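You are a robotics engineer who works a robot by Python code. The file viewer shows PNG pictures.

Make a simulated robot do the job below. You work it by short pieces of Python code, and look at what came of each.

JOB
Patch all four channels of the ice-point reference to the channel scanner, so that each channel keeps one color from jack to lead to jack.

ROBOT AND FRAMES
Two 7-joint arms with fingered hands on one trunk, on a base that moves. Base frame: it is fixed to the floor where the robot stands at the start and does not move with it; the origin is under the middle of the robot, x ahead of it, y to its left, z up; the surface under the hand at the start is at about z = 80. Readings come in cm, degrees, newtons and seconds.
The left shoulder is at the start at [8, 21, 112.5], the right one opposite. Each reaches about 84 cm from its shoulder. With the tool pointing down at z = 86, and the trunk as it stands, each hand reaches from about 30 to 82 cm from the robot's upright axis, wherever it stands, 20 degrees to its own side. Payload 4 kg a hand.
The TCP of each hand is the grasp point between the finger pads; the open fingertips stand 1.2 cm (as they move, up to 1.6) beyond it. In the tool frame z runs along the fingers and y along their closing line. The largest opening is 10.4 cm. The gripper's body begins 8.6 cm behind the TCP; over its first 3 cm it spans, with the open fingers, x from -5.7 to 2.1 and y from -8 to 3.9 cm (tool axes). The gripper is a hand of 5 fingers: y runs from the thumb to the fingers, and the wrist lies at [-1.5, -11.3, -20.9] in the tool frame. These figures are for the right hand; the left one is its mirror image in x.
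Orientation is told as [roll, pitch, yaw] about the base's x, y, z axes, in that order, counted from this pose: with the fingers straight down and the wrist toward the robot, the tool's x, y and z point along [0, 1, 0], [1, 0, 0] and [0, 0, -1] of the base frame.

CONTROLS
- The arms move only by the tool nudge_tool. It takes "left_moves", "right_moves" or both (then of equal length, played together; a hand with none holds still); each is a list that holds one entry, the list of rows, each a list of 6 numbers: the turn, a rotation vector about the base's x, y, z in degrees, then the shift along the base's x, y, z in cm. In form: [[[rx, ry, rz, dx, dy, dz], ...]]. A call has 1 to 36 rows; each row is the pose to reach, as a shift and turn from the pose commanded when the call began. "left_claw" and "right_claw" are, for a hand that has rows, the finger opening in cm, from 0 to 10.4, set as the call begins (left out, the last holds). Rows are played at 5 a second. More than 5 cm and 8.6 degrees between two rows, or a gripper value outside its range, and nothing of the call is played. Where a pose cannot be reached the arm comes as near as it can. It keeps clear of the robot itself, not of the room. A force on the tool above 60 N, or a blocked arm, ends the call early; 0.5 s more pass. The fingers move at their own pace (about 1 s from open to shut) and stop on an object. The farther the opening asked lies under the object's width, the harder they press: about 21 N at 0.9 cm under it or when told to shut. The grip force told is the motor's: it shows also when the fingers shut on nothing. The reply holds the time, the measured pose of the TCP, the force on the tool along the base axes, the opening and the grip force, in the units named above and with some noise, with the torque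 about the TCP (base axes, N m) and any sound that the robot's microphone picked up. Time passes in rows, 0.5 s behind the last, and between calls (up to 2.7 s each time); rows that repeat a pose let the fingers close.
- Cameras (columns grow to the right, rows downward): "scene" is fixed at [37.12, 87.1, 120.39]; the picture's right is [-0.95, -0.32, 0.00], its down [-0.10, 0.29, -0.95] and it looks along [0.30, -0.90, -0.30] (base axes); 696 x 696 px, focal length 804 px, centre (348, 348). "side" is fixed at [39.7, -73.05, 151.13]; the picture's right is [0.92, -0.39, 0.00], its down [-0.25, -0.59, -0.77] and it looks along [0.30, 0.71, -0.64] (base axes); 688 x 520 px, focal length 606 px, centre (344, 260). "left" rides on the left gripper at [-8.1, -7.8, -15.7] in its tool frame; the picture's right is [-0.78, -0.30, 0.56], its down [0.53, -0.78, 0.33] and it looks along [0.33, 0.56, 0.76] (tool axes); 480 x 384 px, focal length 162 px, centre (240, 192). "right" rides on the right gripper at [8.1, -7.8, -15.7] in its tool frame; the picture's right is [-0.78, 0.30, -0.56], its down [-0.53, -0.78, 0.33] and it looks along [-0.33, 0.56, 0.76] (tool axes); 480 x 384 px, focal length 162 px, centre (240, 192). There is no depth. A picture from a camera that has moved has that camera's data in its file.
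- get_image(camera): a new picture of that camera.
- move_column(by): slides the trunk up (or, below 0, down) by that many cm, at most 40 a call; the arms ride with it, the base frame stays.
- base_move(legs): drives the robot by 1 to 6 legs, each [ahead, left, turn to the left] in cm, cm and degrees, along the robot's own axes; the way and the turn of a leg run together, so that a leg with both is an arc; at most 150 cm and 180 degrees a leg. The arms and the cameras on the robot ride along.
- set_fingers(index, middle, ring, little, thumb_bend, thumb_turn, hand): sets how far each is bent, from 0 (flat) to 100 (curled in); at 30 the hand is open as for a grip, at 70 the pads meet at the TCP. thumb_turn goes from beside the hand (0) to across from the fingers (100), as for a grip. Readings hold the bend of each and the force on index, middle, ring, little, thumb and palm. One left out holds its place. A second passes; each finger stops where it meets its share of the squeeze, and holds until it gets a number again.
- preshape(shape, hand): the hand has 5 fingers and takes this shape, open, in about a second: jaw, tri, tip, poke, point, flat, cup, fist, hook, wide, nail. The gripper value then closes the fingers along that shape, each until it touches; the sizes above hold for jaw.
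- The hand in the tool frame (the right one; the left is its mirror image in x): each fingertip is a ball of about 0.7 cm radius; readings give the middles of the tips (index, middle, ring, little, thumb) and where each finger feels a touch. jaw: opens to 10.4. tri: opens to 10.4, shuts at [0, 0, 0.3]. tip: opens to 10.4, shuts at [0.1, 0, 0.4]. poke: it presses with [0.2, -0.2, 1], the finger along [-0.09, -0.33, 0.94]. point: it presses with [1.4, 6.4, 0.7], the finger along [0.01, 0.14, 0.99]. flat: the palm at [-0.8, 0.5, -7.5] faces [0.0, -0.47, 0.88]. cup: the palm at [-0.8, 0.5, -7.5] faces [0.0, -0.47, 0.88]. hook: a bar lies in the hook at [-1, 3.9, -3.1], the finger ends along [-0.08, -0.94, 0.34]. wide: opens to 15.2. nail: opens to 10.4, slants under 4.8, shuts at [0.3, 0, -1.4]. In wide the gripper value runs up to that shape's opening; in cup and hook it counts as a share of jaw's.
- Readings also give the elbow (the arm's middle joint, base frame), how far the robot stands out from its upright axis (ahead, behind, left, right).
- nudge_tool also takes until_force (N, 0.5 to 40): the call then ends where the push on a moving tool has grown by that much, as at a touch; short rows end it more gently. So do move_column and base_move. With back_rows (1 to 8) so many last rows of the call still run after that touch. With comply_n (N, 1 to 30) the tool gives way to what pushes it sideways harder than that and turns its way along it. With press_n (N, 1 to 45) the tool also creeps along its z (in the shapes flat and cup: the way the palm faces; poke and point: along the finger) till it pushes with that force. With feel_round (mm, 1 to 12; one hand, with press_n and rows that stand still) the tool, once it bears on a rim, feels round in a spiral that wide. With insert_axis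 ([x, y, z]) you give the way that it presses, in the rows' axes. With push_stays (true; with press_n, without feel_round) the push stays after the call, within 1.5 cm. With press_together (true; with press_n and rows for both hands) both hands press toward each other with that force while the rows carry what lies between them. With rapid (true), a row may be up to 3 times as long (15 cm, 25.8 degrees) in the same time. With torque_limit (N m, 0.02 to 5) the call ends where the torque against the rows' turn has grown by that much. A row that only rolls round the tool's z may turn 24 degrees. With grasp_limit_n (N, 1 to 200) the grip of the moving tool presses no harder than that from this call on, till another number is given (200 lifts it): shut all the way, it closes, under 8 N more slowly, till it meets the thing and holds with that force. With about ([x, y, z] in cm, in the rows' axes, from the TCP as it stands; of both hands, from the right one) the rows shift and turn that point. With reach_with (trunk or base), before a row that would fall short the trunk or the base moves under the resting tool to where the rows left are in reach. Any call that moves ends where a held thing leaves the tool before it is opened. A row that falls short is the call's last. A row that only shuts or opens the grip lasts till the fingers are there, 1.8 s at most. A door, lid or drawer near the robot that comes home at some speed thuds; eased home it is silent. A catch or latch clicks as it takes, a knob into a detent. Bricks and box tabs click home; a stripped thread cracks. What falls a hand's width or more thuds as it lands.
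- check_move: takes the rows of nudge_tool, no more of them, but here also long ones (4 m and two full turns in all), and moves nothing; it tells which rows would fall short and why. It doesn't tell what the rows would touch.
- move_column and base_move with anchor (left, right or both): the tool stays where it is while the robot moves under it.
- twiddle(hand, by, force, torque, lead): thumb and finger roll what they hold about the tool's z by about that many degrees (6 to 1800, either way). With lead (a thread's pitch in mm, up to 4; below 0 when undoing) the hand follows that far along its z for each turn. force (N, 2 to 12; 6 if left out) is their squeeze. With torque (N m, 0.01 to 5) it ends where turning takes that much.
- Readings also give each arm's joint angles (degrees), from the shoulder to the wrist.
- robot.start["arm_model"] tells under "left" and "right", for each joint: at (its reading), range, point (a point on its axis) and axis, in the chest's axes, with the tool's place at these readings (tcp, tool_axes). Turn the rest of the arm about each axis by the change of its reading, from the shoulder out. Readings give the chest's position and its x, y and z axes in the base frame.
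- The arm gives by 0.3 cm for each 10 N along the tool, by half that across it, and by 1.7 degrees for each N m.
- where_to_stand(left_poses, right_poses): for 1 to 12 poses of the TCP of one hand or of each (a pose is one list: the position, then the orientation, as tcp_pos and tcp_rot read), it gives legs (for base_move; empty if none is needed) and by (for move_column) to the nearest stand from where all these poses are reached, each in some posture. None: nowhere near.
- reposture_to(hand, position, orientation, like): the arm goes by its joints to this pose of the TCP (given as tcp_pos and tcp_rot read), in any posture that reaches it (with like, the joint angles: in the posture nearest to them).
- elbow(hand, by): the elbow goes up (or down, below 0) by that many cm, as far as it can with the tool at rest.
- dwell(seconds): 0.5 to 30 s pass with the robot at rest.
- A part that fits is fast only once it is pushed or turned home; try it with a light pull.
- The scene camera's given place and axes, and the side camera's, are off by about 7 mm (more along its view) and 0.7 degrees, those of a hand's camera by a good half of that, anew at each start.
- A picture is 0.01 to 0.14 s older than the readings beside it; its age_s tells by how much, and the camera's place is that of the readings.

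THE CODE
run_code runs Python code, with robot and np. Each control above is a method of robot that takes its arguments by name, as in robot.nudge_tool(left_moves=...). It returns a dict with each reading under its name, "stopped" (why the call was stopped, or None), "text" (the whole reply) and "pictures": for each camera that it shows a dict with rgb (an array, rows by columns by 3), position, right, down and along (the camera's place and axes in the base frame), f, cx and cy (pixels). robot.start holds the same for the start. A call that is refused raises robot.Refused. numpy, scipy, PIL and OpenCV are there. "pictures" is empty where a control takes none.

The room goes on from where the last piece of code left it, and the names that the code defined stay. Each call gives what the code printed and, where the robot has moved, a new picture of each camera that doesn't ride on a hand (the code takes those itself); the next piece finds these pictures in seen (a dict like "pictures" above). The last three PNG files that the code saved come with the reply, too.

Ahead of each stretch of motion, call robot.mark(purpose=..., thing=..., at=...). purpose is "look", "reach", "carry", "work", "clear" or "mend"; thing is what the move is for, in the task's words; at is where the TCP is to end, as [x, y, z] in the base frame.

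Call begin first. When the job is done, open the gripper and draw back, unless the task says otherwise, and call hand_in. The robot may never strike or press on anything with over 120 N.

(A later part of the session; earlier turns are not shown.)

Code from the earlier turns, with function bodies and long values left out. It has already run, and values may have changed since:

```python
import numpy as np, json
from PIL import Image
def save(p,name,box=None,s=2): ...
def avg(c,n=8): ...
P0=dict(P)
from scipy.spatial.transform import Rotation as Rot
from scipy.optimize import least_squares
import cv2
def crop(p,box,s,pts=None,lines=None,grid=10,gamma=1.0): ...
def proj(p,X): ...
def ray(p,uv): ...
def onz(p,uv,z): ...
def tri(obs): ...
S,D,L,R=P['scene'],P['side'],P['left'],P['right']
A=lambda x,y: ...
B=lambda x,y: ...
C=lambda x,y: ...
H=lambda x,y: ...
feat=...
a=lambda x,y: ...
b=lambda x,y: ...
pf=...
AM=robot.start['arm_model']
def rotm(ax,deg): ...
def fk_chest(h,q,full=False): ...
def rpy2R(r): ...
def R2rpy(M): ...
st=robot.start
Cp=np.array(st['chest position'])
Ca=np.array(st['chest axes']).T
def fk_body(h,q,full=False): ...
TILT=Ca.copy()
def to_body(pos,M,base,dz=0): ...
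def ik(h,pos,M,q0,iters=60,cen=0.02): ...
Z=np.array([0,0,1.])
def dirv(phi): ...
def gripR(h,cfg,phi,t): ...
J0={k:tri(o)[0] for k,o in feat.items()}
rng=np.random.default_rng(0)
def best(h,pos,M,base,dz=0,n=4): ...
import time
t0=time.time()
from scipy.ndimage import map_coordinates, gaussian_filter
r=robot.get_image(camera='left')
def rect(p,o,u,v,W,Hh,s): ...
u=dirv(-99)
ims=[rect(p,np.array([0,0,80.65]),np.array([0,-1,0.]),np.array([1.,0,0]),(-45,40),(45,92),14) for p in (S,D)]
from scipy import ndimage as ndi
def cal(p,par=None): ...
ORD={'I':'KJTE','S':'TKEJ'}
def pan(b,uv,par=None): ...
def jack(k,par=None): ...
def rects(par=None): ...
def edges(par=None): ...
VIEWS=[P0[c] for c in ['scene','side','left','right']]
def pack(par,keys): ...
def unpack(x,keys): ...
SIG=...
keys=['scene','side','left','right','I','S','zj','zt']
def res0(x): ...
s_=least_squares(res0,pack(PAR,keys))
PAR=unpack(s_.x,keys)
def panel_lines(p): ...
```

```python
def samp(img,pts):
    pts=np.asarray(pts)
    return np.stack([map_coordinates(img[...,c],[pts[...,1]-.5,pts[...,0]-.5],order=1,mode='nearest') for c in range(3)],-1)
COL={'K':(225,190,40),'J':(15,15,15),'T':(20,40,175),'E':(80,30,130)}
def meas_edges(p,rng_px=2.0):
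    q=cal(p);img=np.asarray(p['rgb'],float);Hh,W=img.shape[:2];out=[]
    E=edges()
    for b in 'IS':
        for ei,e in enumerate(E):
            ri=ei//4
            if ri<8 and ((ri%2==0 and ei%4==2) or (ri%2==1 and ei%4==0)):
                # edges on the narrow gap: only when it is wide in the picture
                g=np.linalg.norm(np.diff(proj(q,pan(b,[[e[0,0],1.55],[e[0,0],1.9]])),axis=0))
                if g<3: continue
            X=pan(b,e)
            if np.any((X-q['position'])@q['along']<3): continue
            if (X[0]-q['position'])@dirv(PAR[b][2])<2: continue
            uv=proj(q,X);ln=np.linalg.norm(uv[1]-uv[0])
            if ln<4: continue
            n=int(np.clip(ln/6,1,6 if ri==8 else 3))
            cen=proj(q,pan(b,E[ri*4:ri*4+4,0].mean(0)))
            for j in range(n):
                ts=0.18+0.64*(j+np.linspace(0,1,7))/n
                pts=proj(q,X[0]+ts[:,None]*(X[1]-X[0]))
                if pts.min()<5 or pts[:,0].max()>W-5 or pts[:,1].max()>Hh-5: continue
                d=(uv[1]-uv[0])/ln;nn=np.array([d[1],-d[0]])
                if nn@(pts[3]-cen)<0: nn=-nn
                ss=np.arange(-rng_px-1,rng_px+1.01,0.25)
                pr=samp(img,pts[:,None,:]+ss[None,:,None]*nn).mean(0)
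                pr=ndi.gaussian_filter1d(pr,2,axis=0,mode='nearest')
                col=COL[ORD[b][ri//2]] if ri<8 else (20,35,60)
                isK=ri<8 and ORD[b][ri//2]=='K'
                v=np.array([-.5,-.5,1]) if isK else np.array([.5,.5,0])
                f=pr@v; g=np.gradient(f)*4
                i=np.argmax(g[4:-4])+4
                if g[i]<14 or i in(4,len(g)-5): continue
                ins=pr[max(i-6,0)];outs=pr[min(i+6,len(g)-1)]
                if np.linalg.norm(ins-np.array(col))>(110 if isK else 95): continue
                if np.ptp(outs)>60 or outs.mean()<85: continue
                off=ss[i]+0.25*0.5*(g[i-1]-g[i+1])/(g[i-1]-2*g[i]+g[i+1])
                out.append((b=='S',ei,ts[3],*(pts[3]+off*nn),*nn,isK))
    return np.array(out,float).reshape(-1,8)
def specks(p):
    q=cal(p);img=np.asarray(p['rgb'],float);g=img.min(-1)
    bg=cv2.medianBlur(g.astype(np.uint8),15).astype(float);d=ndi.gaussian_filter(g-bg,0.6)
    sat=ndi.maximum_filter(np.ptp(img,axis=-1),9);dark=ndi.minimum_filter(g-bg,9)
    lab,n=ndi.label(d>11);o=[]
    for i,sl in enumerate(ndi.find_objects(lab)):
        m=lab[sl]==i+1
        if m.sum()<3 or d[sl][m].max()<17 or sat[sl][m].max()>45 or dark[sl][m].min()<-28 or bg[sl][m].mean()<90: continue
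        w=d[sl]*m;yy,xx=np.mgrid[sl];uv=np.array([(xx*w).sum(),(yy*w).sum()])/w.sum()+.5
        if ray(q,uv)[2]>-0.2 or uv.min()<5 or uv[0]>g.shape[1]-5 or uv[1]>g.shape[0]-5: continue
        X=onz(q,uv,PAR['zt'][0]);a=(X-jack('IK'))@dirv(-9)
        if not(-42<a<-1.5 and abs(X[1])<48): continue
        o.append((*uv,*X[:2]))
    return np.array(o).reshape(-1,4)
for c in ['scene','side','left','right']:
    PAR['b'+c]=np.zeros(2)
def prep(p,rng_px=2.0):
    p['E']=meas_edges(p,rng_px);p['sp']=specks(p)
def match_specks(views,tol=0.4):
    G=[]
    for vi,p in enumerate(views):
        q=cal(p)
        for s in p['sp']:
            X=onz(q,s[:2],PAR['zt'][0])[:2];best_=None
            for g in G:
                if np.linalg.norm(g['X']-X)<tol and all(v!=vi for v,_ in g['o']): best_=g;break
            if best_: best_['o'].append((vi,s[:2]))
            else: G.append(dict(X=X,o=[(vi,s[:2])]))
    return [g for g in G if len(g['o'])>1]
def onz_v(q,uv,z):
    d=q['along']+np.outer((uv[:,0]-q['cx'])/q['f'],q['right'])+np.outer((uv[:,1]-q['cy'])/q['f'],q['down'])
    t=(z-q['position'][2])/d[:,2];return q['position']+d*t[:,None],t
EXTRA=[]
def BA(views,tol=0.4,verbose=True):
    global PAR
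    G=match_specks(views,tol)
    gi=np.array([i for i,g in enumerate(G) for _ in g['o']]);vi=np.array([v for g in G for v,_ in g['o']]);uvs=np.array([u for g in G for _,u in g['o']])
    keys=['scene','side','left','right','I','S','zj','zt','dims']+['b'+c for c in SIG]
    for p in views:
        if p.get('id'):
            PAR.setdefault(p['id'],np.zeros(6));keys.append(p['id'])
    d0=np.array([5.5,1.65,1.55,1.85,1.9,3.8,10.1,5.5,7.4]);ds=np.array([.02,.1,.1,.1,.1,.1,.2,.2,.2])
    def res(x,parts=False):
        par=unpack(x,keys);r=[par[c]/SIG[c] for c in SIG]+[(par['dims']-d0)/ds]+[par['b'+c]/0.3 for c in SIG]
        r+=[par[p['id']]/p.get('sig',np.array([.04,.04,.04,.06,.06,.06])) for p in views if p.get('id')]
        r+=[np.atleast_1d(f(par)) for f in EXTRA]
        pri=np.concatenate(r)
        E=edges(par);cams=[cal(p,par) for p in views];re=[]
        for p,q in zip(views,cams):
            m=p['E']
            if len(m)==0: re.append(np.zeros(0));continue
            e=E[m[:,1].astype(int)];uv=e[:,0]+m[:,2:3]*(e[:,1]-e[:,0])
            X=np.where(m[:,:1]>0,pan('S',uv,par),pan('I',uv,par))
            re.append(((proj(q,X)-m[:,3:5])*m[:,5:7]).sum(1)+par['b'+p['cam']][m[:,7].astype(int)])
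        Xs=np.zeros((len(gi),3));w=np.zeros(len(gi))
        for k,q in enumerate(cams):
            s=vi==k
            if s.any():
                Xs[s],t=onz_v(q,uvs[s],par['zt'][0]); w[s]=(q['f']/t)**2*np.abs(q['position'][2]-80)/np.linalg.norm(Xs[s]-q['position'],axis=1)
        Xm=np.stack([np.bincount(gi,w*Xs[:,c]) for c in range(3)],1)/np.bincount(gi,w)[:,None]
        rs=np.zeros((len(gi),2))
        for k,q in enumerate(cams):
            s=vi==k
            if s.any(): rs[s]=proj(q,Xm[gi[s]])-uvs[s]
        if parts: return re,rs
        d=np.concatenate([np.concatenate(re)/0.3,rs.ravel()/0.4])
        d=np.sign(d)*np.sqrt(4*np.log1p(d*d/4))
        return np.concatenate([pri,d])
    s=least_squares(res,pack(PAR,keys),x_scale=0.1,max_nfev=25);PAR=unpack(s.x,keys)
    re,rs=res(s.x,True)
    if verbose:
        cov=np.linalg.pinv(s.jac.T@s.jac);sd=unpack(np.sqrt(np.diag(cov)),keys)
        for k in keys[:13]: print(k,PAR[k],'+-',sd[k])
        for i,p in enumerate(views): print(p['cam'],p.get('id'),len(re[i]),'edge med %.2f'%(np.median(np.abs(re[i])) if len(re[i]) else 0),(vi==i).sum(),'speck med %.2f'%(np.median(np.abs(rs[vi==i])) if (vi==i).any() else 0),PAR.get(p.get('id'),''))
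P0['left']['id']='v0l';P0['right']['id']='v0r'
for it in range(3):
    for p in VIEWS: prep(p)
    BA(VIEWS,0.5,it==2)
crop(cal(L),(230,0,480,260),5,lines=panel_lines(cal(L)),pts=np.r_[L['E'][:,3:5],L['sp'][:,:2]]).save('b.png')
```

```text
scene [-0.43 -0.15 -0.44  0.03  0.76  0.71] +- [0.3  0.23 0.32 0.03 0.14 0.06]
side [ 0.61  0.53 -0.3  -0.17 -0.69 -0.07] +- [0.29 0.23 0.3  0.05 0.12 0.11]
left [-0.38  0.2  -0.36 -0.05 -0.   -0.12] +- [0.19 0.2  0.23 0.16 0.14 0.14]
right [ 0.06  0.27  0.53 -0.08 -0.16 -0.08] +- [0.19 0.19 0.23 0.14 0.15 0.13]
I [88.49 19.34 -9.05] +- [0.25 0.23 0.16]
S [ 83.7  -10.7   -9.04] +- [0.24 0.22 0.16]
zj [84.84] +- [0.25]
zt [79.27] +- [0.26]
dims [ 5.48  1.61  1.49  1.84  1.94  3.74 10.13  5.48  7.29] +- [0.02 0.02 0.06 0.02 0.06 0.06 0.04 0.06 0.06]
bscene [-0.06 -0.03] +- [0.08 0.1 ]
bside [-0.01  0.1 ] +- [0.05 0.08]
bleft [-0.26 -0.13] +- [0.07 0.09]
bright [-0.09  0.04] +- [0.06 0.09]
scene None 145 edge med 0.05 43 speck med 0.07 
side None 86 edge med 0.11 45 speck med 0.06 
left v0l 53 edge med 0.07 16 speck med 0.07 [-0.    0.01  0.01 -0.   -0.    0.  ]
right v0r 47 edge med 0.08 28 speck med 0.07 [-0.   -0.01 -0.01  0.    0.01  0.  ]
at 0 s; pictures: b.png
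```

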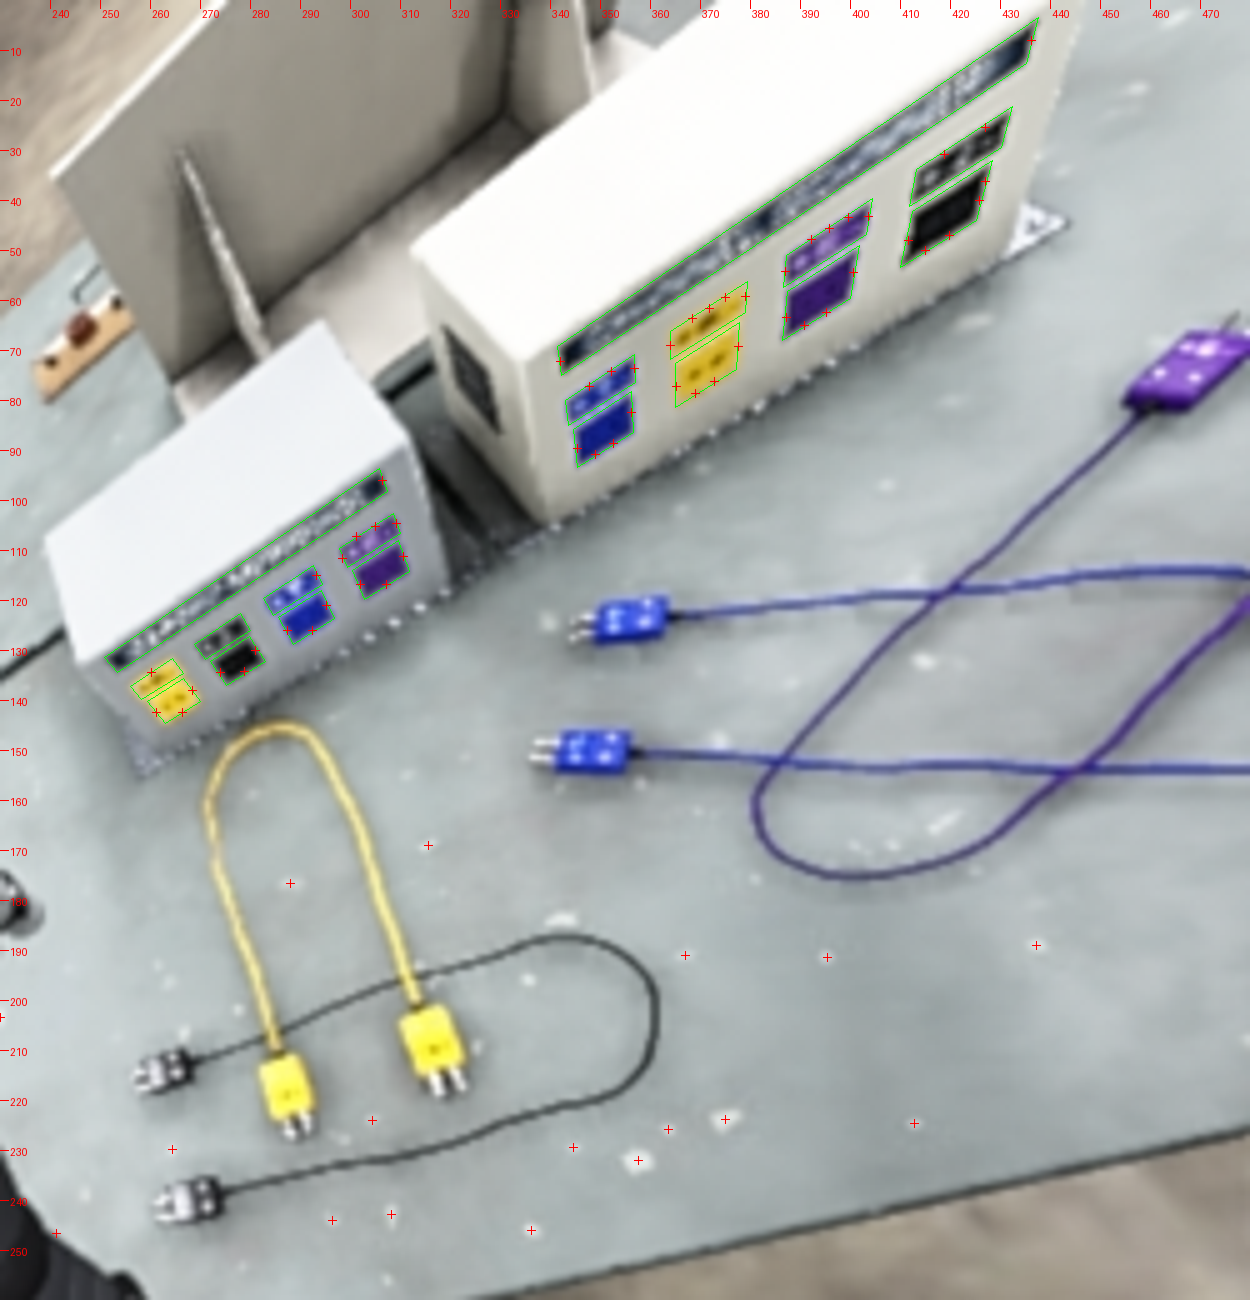

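```python
from scipy.spatial import ConvexHull
PD=dict(L=3.5,W=2.54,T=1.27,r=0.25,pl=1.5,sx=-2.75,sy=0.58)
def poseR(ph,pit=0,rol=0): return Rot.from_euler('ZYX',[ph,pit,rol],degrees=True).as_matrix()
# plug frame: origin middle of front face, x along pins, z up
def corners(pd): 
    r=pd['r'];return np.array([[x,y*(pd['W']/2-r),z*(pd['T']/2-r)] for x in(-r,-pd['L']+r) for y in(-1,1) for z in(-1,1)])
def sil_pts(q,o,M,pd=None,step=2.5):
    pd=pd or PD;Cs=corners(pd);Cw=o+Cs@M.T;uv=proj(q,Cw);hv=ConvexHull(uv).vertices;out=[]
    for i,j in zip(hv,np.roll(hv,-1)):
        ln=np.linalg.norm(uv[j]-uv[i]);n=int(ln/step)
        for t in (np.arange(n)+.5)/max(n,1): out.append((i,j,t))
    return np.array(out)
def sil_eval(q,o,M,idx,pd=None):
    pd=pd or PD;Cw=o+corners(pd)@M.T;a_=Cw[idx[:,0].astype(int)];b_=Cw[idx[:,1].astype(int)]
    X=a_+idx[:,2:3]*(b_-a_);n=np.cross(b_-a_,X-q['position']);n/=np.linalg.norm(n,axis=1)[:,None]
    n*=np.sign(((X-Cw.mean(0))*n).sum(1))[:,None]
    uv=proj(q,X+pd['r']*n);d=proj(q,b_)-proj(q,a_);nn=np.stack([d[:,1],-d[:,0]],1);nn/=np.linalg.norm(nn,axis=1)[:,None]
    nn*=np.sign((nn*(uv-proj(q,X))).sum(1))[:,None]
    return uv,nn
CV={'K':np.array([.5,.5,-1]),'T':np.array([-.6,-.4,1]),'E':np.array([.4,-1,.6]),'J':np.array([-.33,-.33,-.33])}
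def meas_sil(p,col,o,M,rp=2.5,pd=None):
    q=cal(p);img=np.asarray(p['rgb'],float);idx=sil_pts(q,o,M,pd);uv,nn=sil_eval(q,o,M,idx,pd)
    ss=np.arange(-rp-1.5,rp+1.51,0.25);out=[]
    for k in range(len(uv)):
        if uv[k].min()<5 or uv[k,0]>img.shape[1]-5 or uv[k,1]>img.shape[0]-5: continue
        tt=np.array([-nn[k,1],nn[k,0]])
        pr=samp(img,uv[k]+np.array([-1,0,1])[:,None,None]*tt+ss[None,:,None]*nn[k]).mean(0)
        pr=ndi.gaussian_filter1d(pr,2,axis=0,mode='nearest');f=pr@CV[col];g=-np.gradient(f)*4
        i=np.argmax(g[6:-6])+6
        if i in(6,len(g)-7) or g[i]<12: continue
        ins,outs=pr[i-6],pr[i+6]
        if col!='J' and (ins@CV[col]<35 or abs(outs@CV[col])>0.45*(ins@CV[col])): continue
        if col=='J' and (ins.mean()>90 or outs.mean()<70): continue
        if col in 'TE':
            # use brightness of green where the ground is light (colour is blurred more)
            g2=np.gradient(pr[:,1])*4;lo=max(i-4,1);j=lo+np.argmax(g2[lo:i+5])
            if g2[j]>15 and lo<j<i+4: g=g2;i=j
        off=ss[i]+0.25*0.5*(g[i-1]-g[i+1])/(g[i-1]-2*g[i]+g[i+1])
        out.append((*idx[k],*(uv[k]+off*nn[k])))
    return np.array(out).reshape(-1,5)
def plug_lines(q,o,M,pd=None):
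    pd=pd or PD
    sp=np.array([[np.cos(a)*np.cos(e),np.sin(a)*np.cos(e),np.sin(e)] for a in np.arange(0,6.28,.4) for e in np.arange(-1.57,1.6,.39)])
    uv=proj(q,o+(corners(pd)[:,None]+pd['r']*sp[None]).reshape(-1,3)@M.T);hv=ConvexHull(uv).vertices
    ls=[uv[np.r_[hv,hv[0]]]]
    th=np.linspace(0,2*np.pi,13)
    for y,r in((.555,.2),(-.555,.24)):
        ls.append((proj(q,o+np.array([[0,y,0],[pd['pl'],y,0]])@M.T),(255,0,0)))
        ls.append((proj(q,o+np.stack([th*0+pd['pl'],y+r*np.cos(th),r*np.sin(th)],1)@M.T),(255,0,0)))
    for y in(-1,1): ls.append((proj(q,o+np.stack([pd['sx']+.2*np.cos(th),y*pd['sy']+.2*np.sin(th),th*0+pd['T']/2],1)@M.T),(255,0,255)))
    return ls
def rob(d,c=2): return np.sign(d)*np.sqrt(c*c*np.log1p(d*d/(c*c)))
def flat_pose(x,pd=None): return np.array([x[0],x[1],PAR['zt'][0]+(pd or PD)['T']/2+(x[3] if len(x)>3 else 0)]),poseR(x[2])
def fit_flat(col,x0,views,its=(4,2.5,1.5,1.5)):
    x=np.array(list(x0[:3])+[0.])
    for rp in its:
        ms=[meas_sil(p,col,*flat_pose(x),rp) for p in views];qs=[cal(p) for p in views]
        def res(x):
            r=[[x[3]/0.03]]
            for q,m in zip(qs,ms):
                if len(m):
                    uv,nn=sil_eval(q,*flat_pose(x),m[:,:3]);r.append(rob(((uv-m[:,3:5])*nn).sum(1)/0.4))
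            return np.concatenate(r)
        s=least_squares(res,x);x=s.x
    return x,ms,np.median(np.abs(s.fun))*0.4
def plug_sheet(items,name,half=4.2,size=330,cols=4):
    tiles=[]
    for p,o,M,pts in items:
        q=cal(p);cw=o-M[:,0]*1.0;cc=proj(q,cw);hp=max(int(half*q['f']/((cw-q['position'])@q['along'])),12)
        x0,y0=int(cc[0])-hp,int(cc[1])-hp
        tiles.append(crop(q,(x0,y0,x0+2*hp,y0+2*hp),size/(2*hp),lines=plug_lines(q,o,M),pts=pts,grid=0))
    rows=(len(tiles)+cols-1)//cols;im=Image.new('RGB',(size*min(cols,len(tiles)),size*rows))
    for i,t in enumerate(tiles): im.paste(t,((i%cols)*size,(i//cols)*size))
    im.save(name)
PH0=dict(K1=173,K2=173,J1=80,J2=80,T1=40,T2=40,E1=-78,E2=-78)
PL={};items=[];MS={}
for k,o in pf.items():
    X,_=tri([(cal(p),uv) for p,uv in o]);x0=[*(X+1.75*dirv(PH0[k]))[:2],PH0[k]]
    vs=[p for p,_ in o]
    x,ms,e=fit_flat(k[0],x0,vs);PL[k]=x;MS[k]=(vs,ms);print(k,x,e,[len(m) for m in ms])
    items+=[(p,*flat_pose(x),None) for p in vs[:2]]
plug_sheet(items,'a.png',half=3.6)
```

```text
K1 [ 57.2   26.9  167.57   0.04] 0.157569315406186 [35, 14, 10]
K2 [ 55.36  17.94 168.81   0.05] 0.17494663022066562 [31, 18, 10]
J1 [55.6  37.04 78.62  0.01] 0.08292465859741854 [23, 7, 3]
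J2 [64.54 35.27 79.09  0.01] 0.13939797309412352 [24, 6, 4]
T1 [69.1   2.17 44.55  0.03] 0.15177793366573464 [23, 17, 12, 12]
T2 [75.37 -4.32 47.94  0.02] 0.16442971563410635 [23, 16, 12, 10]
E1 [ 59.9  -32.14 -78.11   0.04] 0.2398909230137922 [12, 23, 10]
E2 [ 68.67 -29.49 -73.79   0.04] 0.19154009654256507 [12, 17, 14, 10]
at 0 s; pictures: a.png
```

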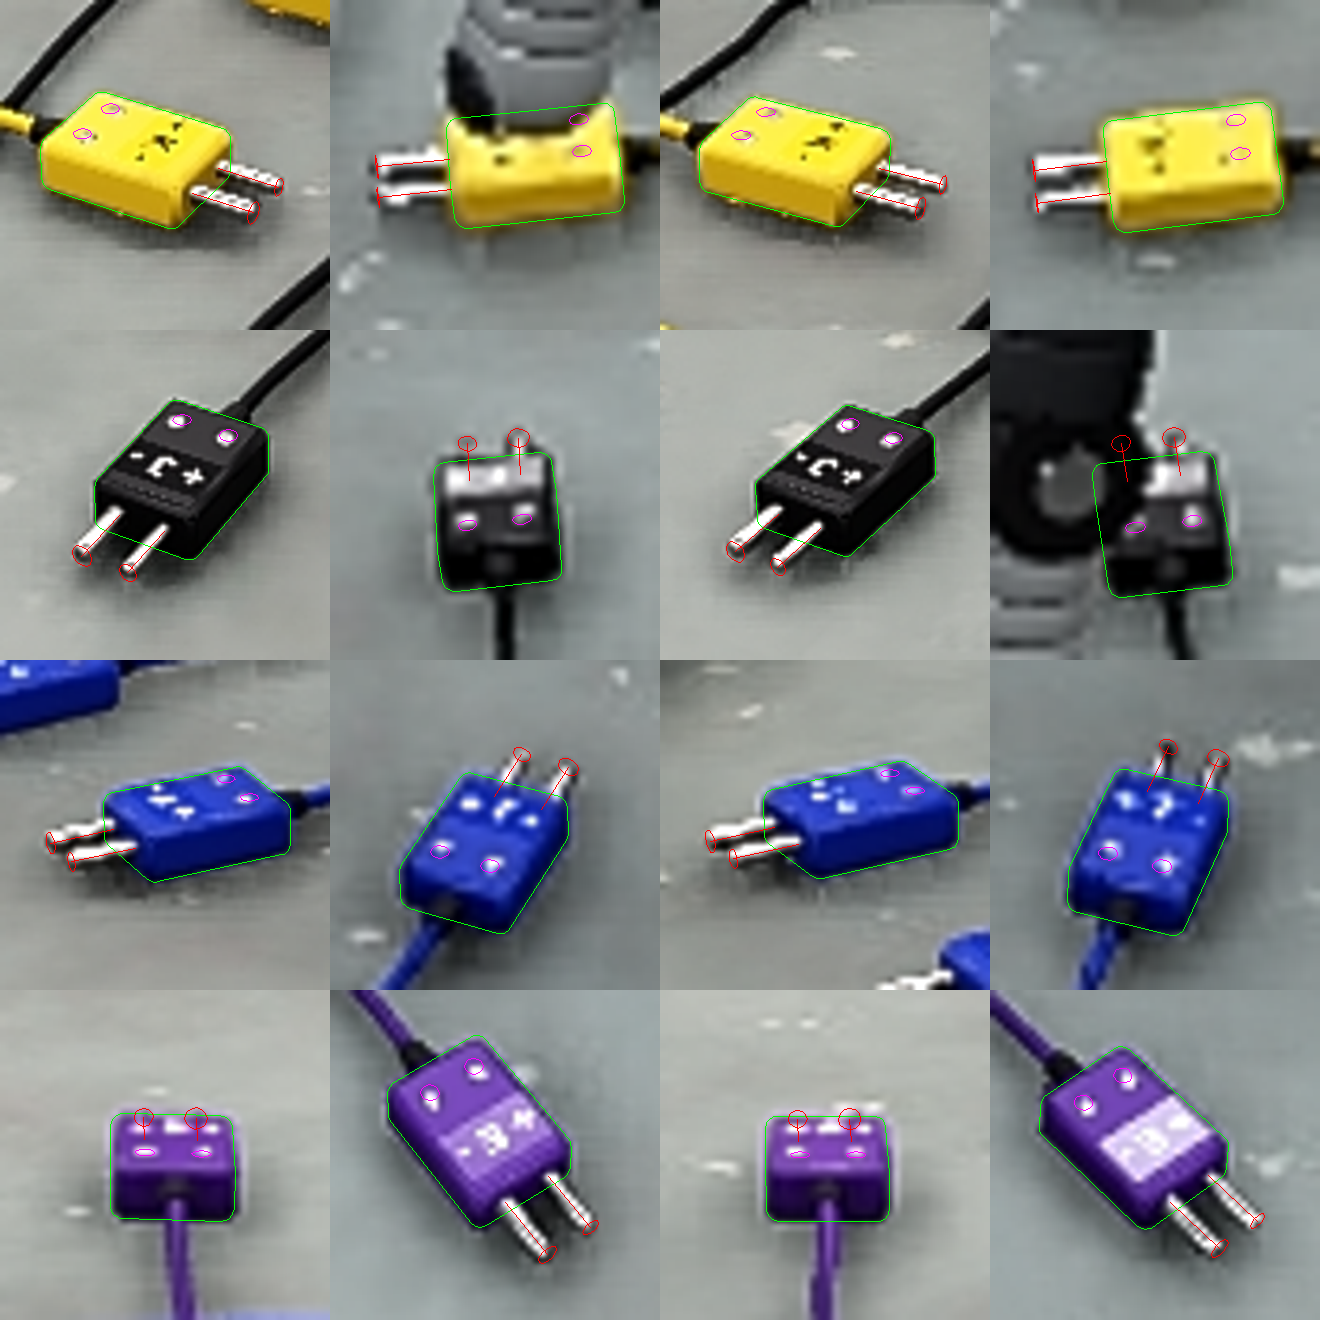

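```python
from scipy.spatial.transform import Slerp
def grip_pose(h,x,t,back=2.4,z=None,cfg='A'):
    pos=np.array([x[0],x[1],80.2 if z is None else z])-back*dirv(x[2])
    return pos,gripR(h,cfg,x[2],t)
def simpath(h,q,poses,base,dz=0):
    worst=0;mm=999;qs=[]
    for pos,M in poses:
        q,e,m=ik(h,*to_body(pos,M,base,dz),q,14);worst=max(worst,e);mm=min(mm,m);qs.append(q)
    return q,worst,mm,np.array(qs)
def back_path(h,k,j,t,sgn=None,n=14):
    J=jack(j);x=PL[k];d=(x[2]+9+180)%360-180
    if sgn is not None and np.sign(d)!=sgn: d+=360*sgn
    p0=J-2.4*dirv(-9);p1=grip_pose(h,x,t)[0]
    return [(p0+(p1-p0)*s+Z*5*np.sin(np.pi*s),gripR(h,'A',-9+d*s,t)) for s in np.linspace(0,1,n)]
QN={'left':[40,57,-70,85,65,-52,-70],'right':[24,55,-73,89,47,-50,-48]}
for base in [(10,0,0),(16,-2,-9),(20,4,-9)]:
    print('BASE',base)
    for h,k,j,sg in [('right','E2','SE',None),('right','E1','IE',None),('left','T2','ST',None),('left','T1','IT',None),('left','J2','IJ',None),('left','J1','SJ',None),('left','K1','IK',1),('left','K2','SK',1),('right','K1','IK',-1),('right','K2','SK',-1)]:
        ps=back_path(h,k,j,40,sg)
        q,e,m=ik(h,*to_body(*ps[0],base),QN[h],60)
        q,e2,m2,qs=simpath(h,q,ps,base)
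        el=fk_body(h,q,True)[2][3]
        print(' ',h,k,j,'e%.1f m%.0f'%(e2,m2),np.round(qs[0]).astype(int),np.round(q).astype(int),'elbow',el.round())
```

```text
BASE (10, 0, 0)
  right E2 SE e0.0 m40 [ 43  57 -61  72  73 -54 -86] [ 42  28 -62  99 -14 -75  -5] elbow [ 17. -31.  86.]
  right E1 IE e0.0 m32 [  5  64 -58  54  51 -44 -57] [ 56   4 -61 115 -26 -71 -21] elbow [  7. -23.  82.]
  left T2 ST e0.0 m44 [ -1  65 -54  46  70 -47 -85] [ -9  51 -57  67  -6 -70  10] elbow [30. 19. 93.]
  left T1 IT e0.0 m41 [  19   64  -48   46   82  -60 -108] [  9  35 -62  92 -11 -74   0] elbow [24. 25. 87.]
  left J2 IJ e0.0 m39 [  21   65  -44   41   84  -65 -116] [ 51  17 -54 106 -16 -71 -17] elbow [11. 28. 83.]
  left J1 SJ e0.0 m15 [-30  75 -48  17  67 -36 -83] [ 64 -10 -48 122 -15 -62 -45] elbow [ 4. 16. 83.]
  left K1 IK e0.0 m2 [  23   68  -39   31   85  -69 -125] [ -30   52   45   58  -85 -110   44] elbow [27.  8. 93.]
  left K2 SK e1.2 m0 [ -9  67 -53  41  68 -44 -81] [ -46   62   70   55 -104 -108   54] elbow [25.  1. 98.]
  right K1 IK e65.1 m0 [-35  83 -48   2  67 -27 -78] [ -82  110  -51    2   42 -104  107] elbow [ 14.   7. 122.]
  right K2 SK e47.3 m0 [ 36  58 -62  71  67 -51 -77] [ -47  114   -7    2    8 -107  128] elbow [ 27.  -0. 123.]
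BASE (16, -2, -9)
  right E2 SE e0.0 m36 [ 35  55 -66  80  67 -53 -76] [ 31  25 -66 103 -19 -79  -2] elbow [ 17. -29.  85.]
  right E1 IE e0.0 m28 [ -7  62 -59  58  44 -45 -49] [ 44  -5 -62 119 -35 -70 -21] elbow [  4. -20.  83.]
  left T2 ST e0.0 m34 [ 26  55 -64  78  60 -51 -68] [ 10  35 -62  92 -15 -81   7] elbow [24. 26. 87.]
  left T1 IT e0.0 m32 [ 49  54 -60  75  81 -62 -98] [ 34  12 -71 112 -24 -75 -12] elbow [12. 26. 83.]
  left J2 IJ e0.0 m25 [  52   55  -56   70   85  -67 -107] [ 58  -6 -29 121 -10 -62 -45] elbow [ 4. 17. 83.]
  left J1 SJ e0.0 m9 [ -2  61 -60  62  45 -45 -50] [ 57 -23  -9 132   9 -56 -68] elbow [ 0. 10. 86.]
  left K1 IK e0.0 m0 [  53   57  -52   62   88  -72 -115] [ -31   37   53   85  -84 -109   31] elbow [22. 11. 88.]
  left K2 SK e0.3 m0 [ 17  57 -64  75  54 -49 -60] [ -55   60   86   84 -110  -97   43] elbow [21. -1. 97.]
  right K1 IK e75.8 m0 [-47  83 -52   2  61 -27 -67] [ -94  110  -50    2   44 -104  111] elbow [  8.   8. 122.]
  right K2 SK e48.9 m0 [ 27  56 -65  79  60 -51 -68] [ -57  115   -2    2    8 -106  133] elbow [ 23.   2. 123.]
BASE (20, 4, -9)
  right E2 SE e0.0 m32 [ 48  52 -67  87  72 -57 -84] [ 52  10 -68 113 -19 -71 -21] elbow [  9. -26.  83.]
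  right E1 IE e0.0 m20 [  8  56 -63  76  43 -50 -48] [ 55 -21 -49 126 -22 -57 -48] elbow [ -0. -12.  85.]
  left T2 ST e0.0 m28 [ 19  54 -66  82  48 -51 -54] [ -5  36 -57  87 -20 -87  13] elbow [25. 21. 88.]
  left T1 IT e0.0 m30 [ 48  51 -66  87  72 -58 -85] [ 13  16 -66 109 -30 -85   1] elbow [15. 24. 83.]
  left J2 IJ e0.0 m16 [ 54  51 -63  84  78 -62 -94] [ 56 -22 -36 129 -23 -57 -41] elbow [-0. 11. 85.]
  left J1 SJ e0.0 m5 [-12  62 -60  58  37 -45 -40] [ 29 -43  -1 139 -11 -44 -40] elbow [-11.  10.  92.]
  left K1 IK e1.4 m0 [  57   52  -60   79   83  -67 -103] [ -56   48   79   91  -99 -102   35] elbow [19.  2. 92.]
  left K2 SK e0.7 m0 [  9  56 -64  76  43 -49 -48] [ -67   66   95   87 -115  -98   52] elbow [ 17.  -5. 100.]
  right K1 IK e54.6 m0 [-24  67 -57  44  37 -42 -40] [ -72  113  -22    2   26 -106  128] elbow [ 17.   6. 123.]
  right K2 SK e30.2 m0 [ 41  52 -68  88  65 -54 -74] [ -32   86   67    2  -55 -115  154] elbow [ 32.  -4. 110.]
at 0 s; pictures: none, as the robot has not moved
```

```python
jobs=[('right','E2','SE',None),('right','E1','IE',None),('left','T2','ST',None),('left','T1','IT',None),('left','J2','IJ',None),('left','J1','SJ',None),('left','K1','IK',1),('left','K2','SK',1)]
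out=[]
for bx in(14,18,22):
  for by in(-14,-7,0):
    for hd in(-9,5):
      for dz in(5,12,18):
        ms=[];es=[]
        for h,k,j,sg in jobs:
            ps=back_path(h,k,j,38,sg,n=8);base=(bx,by,hd)
            q,e,m=ik(h,*to_body(*ps[0],base,dz),QN[h],30)
            if e>0.3: ms=[-1]*8;break
            q,e2,m2,qs=simpath(h,q,ps,base,dz)
            ms.append(m2 if e2<0.3 else -e2)
        out.append((min(ms),bx,by,hd,dz,np.round(ms)))
out.sort(key=lambda o:-o[0])
for o in out[:16]: print(o)
```

```text
(np.float64(4.747727710101572), 18, -7, 5, 18, array([35., 36., 46., 38., 30., 28., 10.,  5.]))
(np.float64(4.623741189426312), 22, -14, 5, 18, array([22., 37., 60., 36., 28., 37., 13.,  5.]))
(np.float64(2.966106947552319), 14, 0, -9, 18, array([49., 21., 45., 44., 37., 19.,  6.,  3.]))
(np.float64(1.7388130997278495), 18, -7, -9, 18, array([59., 25., 61., 37., 29., 36.,  9.,  2.]))
(np.float64(1.1408550255953855), 22, -7, 5, 18, array([15., 27., 58., 34., 36., 36.,  6.,  1.]))
(np.float64(0.94536323896601), 18, -14, 5, 12, array([43., 41., 59., 42., 32., 32.,  8.,  1.]))
(np.float64(0.6476536850004919), 14, -7, 5, 12, array([47., 41., 44., 34., 24., 25.,  3.,  1.]))
(np.float64(0.0), 22, 0, 5, 18, array([ 8., 29., 51., 54., 37., 21.,  1.,  0.]))
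(np.float64(-0.3709556082348608), 18, 0, -9, 18, array([57., 39., 57., 41., 31., 32.,  2., -0.]))
(np.float64(-0.3755255893926278), 18, -14, -9, 12, array([43., 19., 47., 31., 25., 25., 10., -0.]))
(np.float64(-0.4698512302148471), 22, -7, -9, 18, array([52., 41., 54., 29., 24., 29.,  7., -0.]))
(np.float64(-0.7701483972482828), 18, -7, 5, 12, array([39., 33., 57., 50., 40., 30.,  2., -1.]))
(np.float64(-0.7773255433147941), 14, -7, -9, 12, array([52., 20., 60., 46., 32., 30.,  4., -1.]))
(-1, 14, -14, -9, 12, array([-1, -1, -1, -1, -1, -1, -1, -1]))
(-1, 14, -14, -9, 18, array([-1, -1, -1, -1, -1, -1, -1, -1]))
(-1, 14, -14, 5, 5, array([-1, -1, -1, -1, -1, -1, -1, -1]))
at 0 s; pictures: none, as the robot has not moved
```

```python
qS=cal(S)
def onplane(q,uv,p0,n):
    d=ray(q,uv);return q['position']+d*((p0-q['position'])@n)/(d@n)
e0=onz(qS,(540,500),PAR['zt'][0]);print('edge',e0)
for off in(2,5):
    print([onplane(qS,uv,e0+off*dirv(-9),dirv(-9)) for uv in[(556,600),(578,600),(545,620),(632,488)]])
out=[]
for bx in(15,19):
  for by in(-10,-5,0):
    for hd in(-9,5,20):
      for dz in(14,19,24):
        ms=[];es=[]
        for h,k,j,sg in jobs:
            ps=back_path(h,k,j,35,sg,n=8);base=(bx,by,hd)
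            q,e,m=ik(h,*to_body(*ps[0],base,dz),QN[h],30)
            if e>0.3: ms=[-1]*8;break
            q,e2,m2,qs=simpath(h,q,ps,base,dz)
            q,e3,m3=ik(h,*to_body(*ps[-1],base,dz),q,60)
            ms.append(min(m,m3) if e3<0.3 else -e3)
        out.append((min(ms),bx,by,hd,dz,np.round(ms),q.round()))
out.sort(key=lambda o:-o[0])
for o in out[:14]: print(o)
```

```text
edge [41.45  8.89 79.27]
[array([ 39.48, -16.29,  50.38]), array([ 36.27, -36.55,  37.41]), array([40.57, -9.42, 51.59]), array([  25.26, -106.1 ,   25.61])]
[array([ 39.82, -33.33,  38.85]), array([ 36.09, -56.91,  23.76]), array([ 41.09, -25.32,  40.26]), array([  23.26, -137.86,   10.02])]
(np.float64(18.858726029488807), 15, 0, -9, 14, array([57., 33., 54., 52., 47., 31., 19., 25.]), array([-54.,  48.,  91.,  66., -97., -90.,  65.]))
(np.float64(18.823237360396035), 19, -5, 5, 14, array([42., 35., 53., 49., 42., 33., 19., 25.]), array([-64.,  46.,  87.,  66., -94., -90.,  63.]))
(np.float64(18.50228508760661), 19, -10, 5, 14, array([50., 38., 57., 46., 37., 45., 19., 24.]), array([-59.,  38.,  78.,  69., -85., -91.,  57.]))
(np.float64(17.51248567870408), 19, -5, 5, 19, array([43., 36., 44., 39., 32., 20., 18., 21.]), array([-57.,  36.,  71.,  56., -79., -94.,  71.]))
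(np.float64(17.041287349788817), 15, -5, -9, 14, array([59., 23., 58., 50., 43., 42., 17., 26.]), array([-50.,  42.,  86.,  70., -90., -89.,  58.]))
(np.float64(15.652819613957718), 15, 0, -9, 19, array([48., 20., 45., 43., 37., 17., 16., 22.]), array([-49.,  39.,  79.,  56., -84., -93.,  72.]))
(np.float64(14.902455911685088), 19, 0, 5, 14, array([37., 36., 47., 50., 46., 15., 22., 23.]), array([-67.,  50.,  90.,  61., -99., -92.,  69.]))
(np.float64(14.641694312844734), 19, 0, -9, 24, array([49., 24., 45., 42., 35., 17., 15., 16.]), array([-47.,  23.,  55.,  53., -58., -99.,  82.]))
(np.float64(9.87443858466998), 19, -5, -9, 24, array([51., 10., 50., 36., 28., 33., 19., 14.]), array([ -23.,   15.,   23.,   57.,  -43., -101.,   82.]))
(np.float64(8.843322743562311), 19, -5, -9, 14, array([57., 41., 61., 45., 46., 39.,  9., 19.]), array([-61.,  32.,  85.,  79., -79., -96.,  58.]))
(np.float64(8.798492346168942), 19, 0, -9, 19, array([60., 39., 56., 50., 46., 34.,  9., 18.]), array([-60.,  32.,  80.,  65., -75., -97.,  71.]))
(np.float64(8.533936493518326), 19, -10, -9, 19, array([60., 14., 64., 41., 32., 48., 19.,  9.]), array([  -1.,   10.,    3.,   71.,  -42., -106.,   71.]))
(np.float64(7.794964253134822), 19, -5, -9, 19, array([61., 29., 61., 44., 39., 40., 13.,  8.]), array([ -35.,   14.,   38.,   69.,  -49., -107.,   73.]))
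(np.float64(6.4942812261053575), 19, 0, -9, 14, array([56., 43., 55., 52., 43., 32.,  6., 27.]), array([-64.,  47.,  99.,  75., -95., -88.,  63.]))
at 0 s; pictures: none, as the robot has not moved
```

```python
def show(r,h=None,extra=()):
    print('stopped:',r['stopped'],'t',r.get('time'))
    for hh in ([h] if h else ['left','right']):
        for k in ['tcp_pos','tcp_rot','ft_force','torque','grip_width','grasp_force','bend','finger forces','fingertips','joint angles','elbow']:
            print(' ',hh,k,r.get(hh+'_'+k))
    for k in r:
        if not k.startswith(('left_','right_')) and k not in('text','pictures','stopped','time','chest axes','stands out'): print(' ',k,r[k])
robot.mark(purpose='reach',thing='blue lead plug',at=[67,15,115])
r=robot.base_move(legs=[[16,0,-9]]);show(r)
r=robot.move_column(by=14,anchor='both');print(r['stopped'])
r=robot.preshape(shape='tip',hand='left');print(r['text'])
LAST=r
```

```text
stopped: None t 2.2
  left tcp_pos [67.03, 14.98, 114.32]
  left tcp_rot [1.2, -1.4, -9.0]
  left ft_force [-0.2, 0.1, -0.4]
  left torque [0.02, 0.01, -0.01]
  left grip_width 10.4
  left grasp_force 0.0
  left bend [30.0, 30.0, 30.0, 30.0, 30.0, 97.0]
  left finger forces [0.1, 0.0, 0.1, 0.0, 0.1, 0.1]
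  left fingertips [[-0.59, 5.73, 0.31], [1.15, 5.9, 0.38], [2.69, 6.01, 0.06], [4.31, 5.69, -1.89], [-0.02, -5.94, 0.17]]
  left joint angles [46.5, 93.7, -39.0, 98.6, 68.9, -114.0, 37.6]
  left elbow [50.21, 37.6, 113.08]
  right tcp_pos [66.83, -32.97, 117.08]
  right tcp_rot [0.0, -2.2, -8.8]
  right ft_force [0.2, 0.1, -0.9]
  right torque [0.0, -0.01, -0.01]
  right grip_width 10.35
  right grasp_force 0.0
  right bend [30.0, 30.0, 30.0, 30.0, 30.0, 97.0]
  right finger forces [0.0, 0.0, 0.0, 0.1, 0.0, 0.0]
  right fingertips [[0.65, 5.82, 0.32], [-1.04, 5.93, 0.45], [-2.8, 5.89, -0.05], [-4.32, 5.75, -1.95], [0.03, -5.86, 0.24]]
  right joint angles [33.2, 93.8, -34.3, 81.0, 53.8, -112.9, 26.3]
  right elbow [42.14, -44.3, 112.61]
  trunk travel left (down, up) [-50.0, 34.0]
  robot x, y, heading [16.0, -0.81, -9.2]
  chest position [16.23, -1.4, 112.59]
None
time: 5.9
left_tcp_pos: [67.0, 15.09, 114.41]
left_tcp_rot: [1.2, -1.4, -9.0]
left_ft_force: [0.0, -0.7, 0.5]
left_torque: [0.04, 0.01, -0.03]
left_grip_width: 10.31
left_grasp_force: 0.0
left_shape: tip
left_bend: [31.0, 90.0, 93.0, 92.0, 30.0, 97.0]
left_finger forces: [0.0, 0.1, 0.1, 0.1, 0.1, 0.0]
left_fingertips: [[-0.17, 5.79, 0.34], [0.84, -0.28, -4.18], [2.45, -0.77, -5.2], [3.74, -0.75, -5.47], [-0.02, -5.94, 0.17]]
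left_joint angles: [53.8, 72.2, -53.7, 113.7, 55.1, -102.7, 37.9]
left_elbow: [45.96, 39.39, 116.11]
right_tcp_pos: [66.72, -32.89, 117.15]
right_tcp_rot: [0.0, -2.2, -8.8]
right_ft_force: [-0.2, -0.4, -1.0]
right_torque: [0.03, 0.01, 0.0]
right_grip_width: 10.35
right_grasp_force: 0.1
right_shape: jaw
right_bend: [30.0, 30.0, 30.0, 30.0, 30.0, 97.0]
right_finger forces: [0.0, 0.0, 0.0, 0.1, 0.0, 0.0]
right_fingertips: [[0.65, 5.82, 0.32], [-1.04, 5.93, 0.45], [-2.8, 5.89, -0.05], [-4.32, 5.75, -1.95], [0.03, -5.86, 0.24]]
right_joint angles: [39.2, 71.9, -43.5, 97.0, 45.4, -103.3, 28.2]
right_elbow: [38.32, -44.98, 115.57]
trunk travel left (down, up): [-64.0, 20.0]
robot x, y, heading: [15.99, -0.81, -9.2]
stands out: [62.7, 27.0, 52.4, 47.4]
chest position: [16.26, -1.28, 126.23]
chest axes: [[0.9876, -0.157, -0.0027], [0.157, 0.9876, -0.0001], [0.0026, -0.0003, 1.0]]
at 6 s; pictures: scene, side
```

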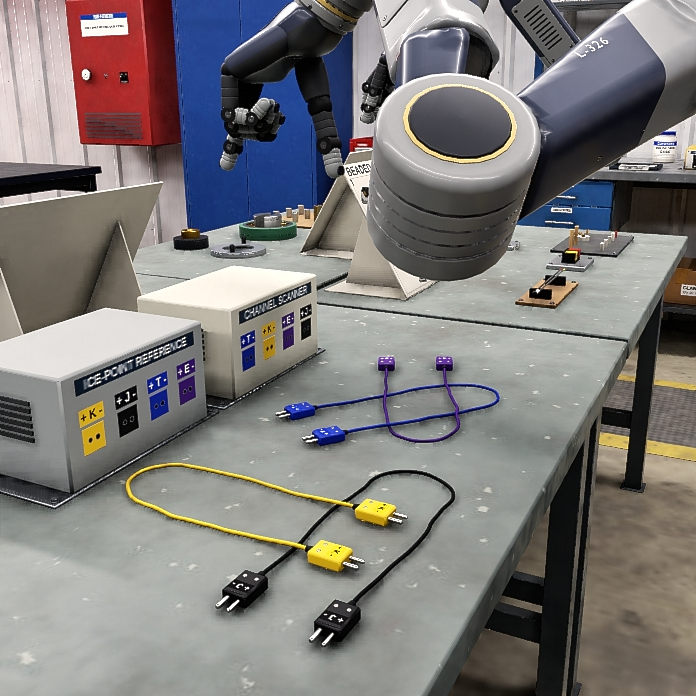

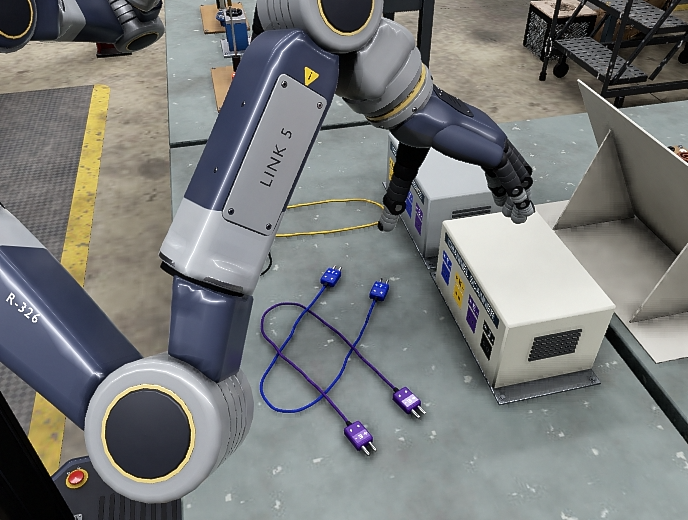

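```python
Cp2=np.array(LAST['chest position']);Ca2=np.array(LAST['chest axes']).T
for h in['left','right']:
    p,M=fk_chest(h,LAST[h+'_joint angles']);print(h,'chest-frame',Cp2+Ca2@p,R2rpy(Ca2@M))
    p,M=fk_body(h,LAST[h+'_joint angles']);Rb=rotm(Z,-9.1);print(h,'body',np.array([16,-.81,13.9])+Rb@p,R2rpy(Rb@M),LAST[h+'_tcp_pos'],LAST[h+'_tcp_rot'])
NV=[1]
def shot(c,n=4):
    ps=[robot.get_image(camera=c)['pictures'][c] for _ in range(n)]
    p=dict(ps[0]); p['rgb']=np.mean([np.asarray(q['rgb']).astype(np.float32) for q in ps],0)
    for k in ['position','right','down','along']: p[k]=np.mean([q[k] for q in ps],0)
    p['sd']=np.std([q['position'] for q in ps],0)
    p['cam']=c
    if c in('left','right'): p['id']='v%d%s'%(NV[0],c[0]);NV[0]+=1
    return p
Lh,Rh=shot('left'),shot('right');print(Lh['sd'],Rh['sd'])
VIEWS+=[Lh,Rh]
for it in range(3):
    for p in VIEWS: prep(p,3 if it==0 else 2)
    BA(VIEWS,0.5,it==2)
Sn=shot('scene')
TL=rpy2R(LAST['left_tcp_rot']);tl=np.array(LAST['left_tcp_pos'])
crop(cal(Sn),(200,0,400,200),6,pts=proj(cal(Sn),tl+np.array(LAST['left_fingertips'])@TL.T),gamma=0.7).save('a.png')
crop(cal(Rh),(0,0,480,384),2.6,lines=panel_lines(cal(Rh)),gamma=0.8).save('b.png')
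crop(cal(Lh),(0,0,480,384),2.6,lines=panel_lines(cal(Lh)),gamma=0.8).save('c.png')
```

```text
left chest-frame [ 63.89  16.03 115.38] [ 0.77 -3.02 -9.06]
left body [ 66.73  15.43 114.67] [ 1.04 -1.34 -9.13] [67.0, 15.09, 114.41] [1.2, -1.4, -9.0]
right chest-frame [ 63.62 -31.95 118.49] [-0.26 -4.07 -8.84]
right body [ 66.5  -32.57 117.35] [ 0.02 -2.39 -8.92] [66.72, -32.89, 117.15] [0.0, -2.2, -8.8]
[0. 0. 0.] [0. 0. 0.]
scene [-0.45 -0.27 -0.15  0.03  0.81  0.72] +- [0.29 0.22 0.3  0.03 0.12 0.05]
side [ 0.4   0.34  0.14 -0.16 -0.68 -0.03] +- [0.23 0.2  0.23 0.05 0.11 0.09]
left [-0.38  0.34 -0.22  0.09  0.03 -0.07] +- [0.18 0.18 0.22 0.11 0.11 0.11]
right [ 0.03  0.06  0.52 -0.11 -0.22 -0.07] +- [0.18 0.17 0.21 0.11 0.12 0.11]
I [88.28 19.34 -9.09] +- [0.22 0.21 0.14]
S [ 83.49 -10.54  -9.1 ] +- [0.2  0.19 0.13]
zj [85.04] +- [0.23]
zt [79.52] +- [0.24]
dims [ 5.45  1.61  1.47  1.83  1.93  3.73 10.08  5.46  7.27] +- [0.01 0.02 0.06 0.02 0.06 0.06 0.03 0.06 0.06]
bscene [-0.08 -0.05] +- [0.08 0.1 ]
bside [-0.02  0.1 ] +- [0.05 0.08]
bleft [-0.29 -0.11] +- [0.05 0.07]
bright [-0.09  0.02] +- [0.05 0.08]
scene None 144 edge med 0.05 47 speck med 0.07 
side None 86 edge med 0.11 50 speck med 0.07 
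left v0l 53 edge med 0.08 16 speck med 0.07 [-0.01  0.01  0.03 -0.02 -0.02  0.05]
right v0r 47 edge med 0.07 28 speck med 0.07 [-0.04  0.   -0.03  0.01  0.1  -0.01]
left v1l 46 edge med 0.08 28 speck med 0.06 [ 0.    0.   -0.03  0.02  0.02 -0.05]
right v2r 42 edge med 0.06 21 speck med 0.07 [ 0.04 -0.01  0.03 -0.02 -0.09  0.01]
at 6 s; pictures: a.png, b.png, c.png
```

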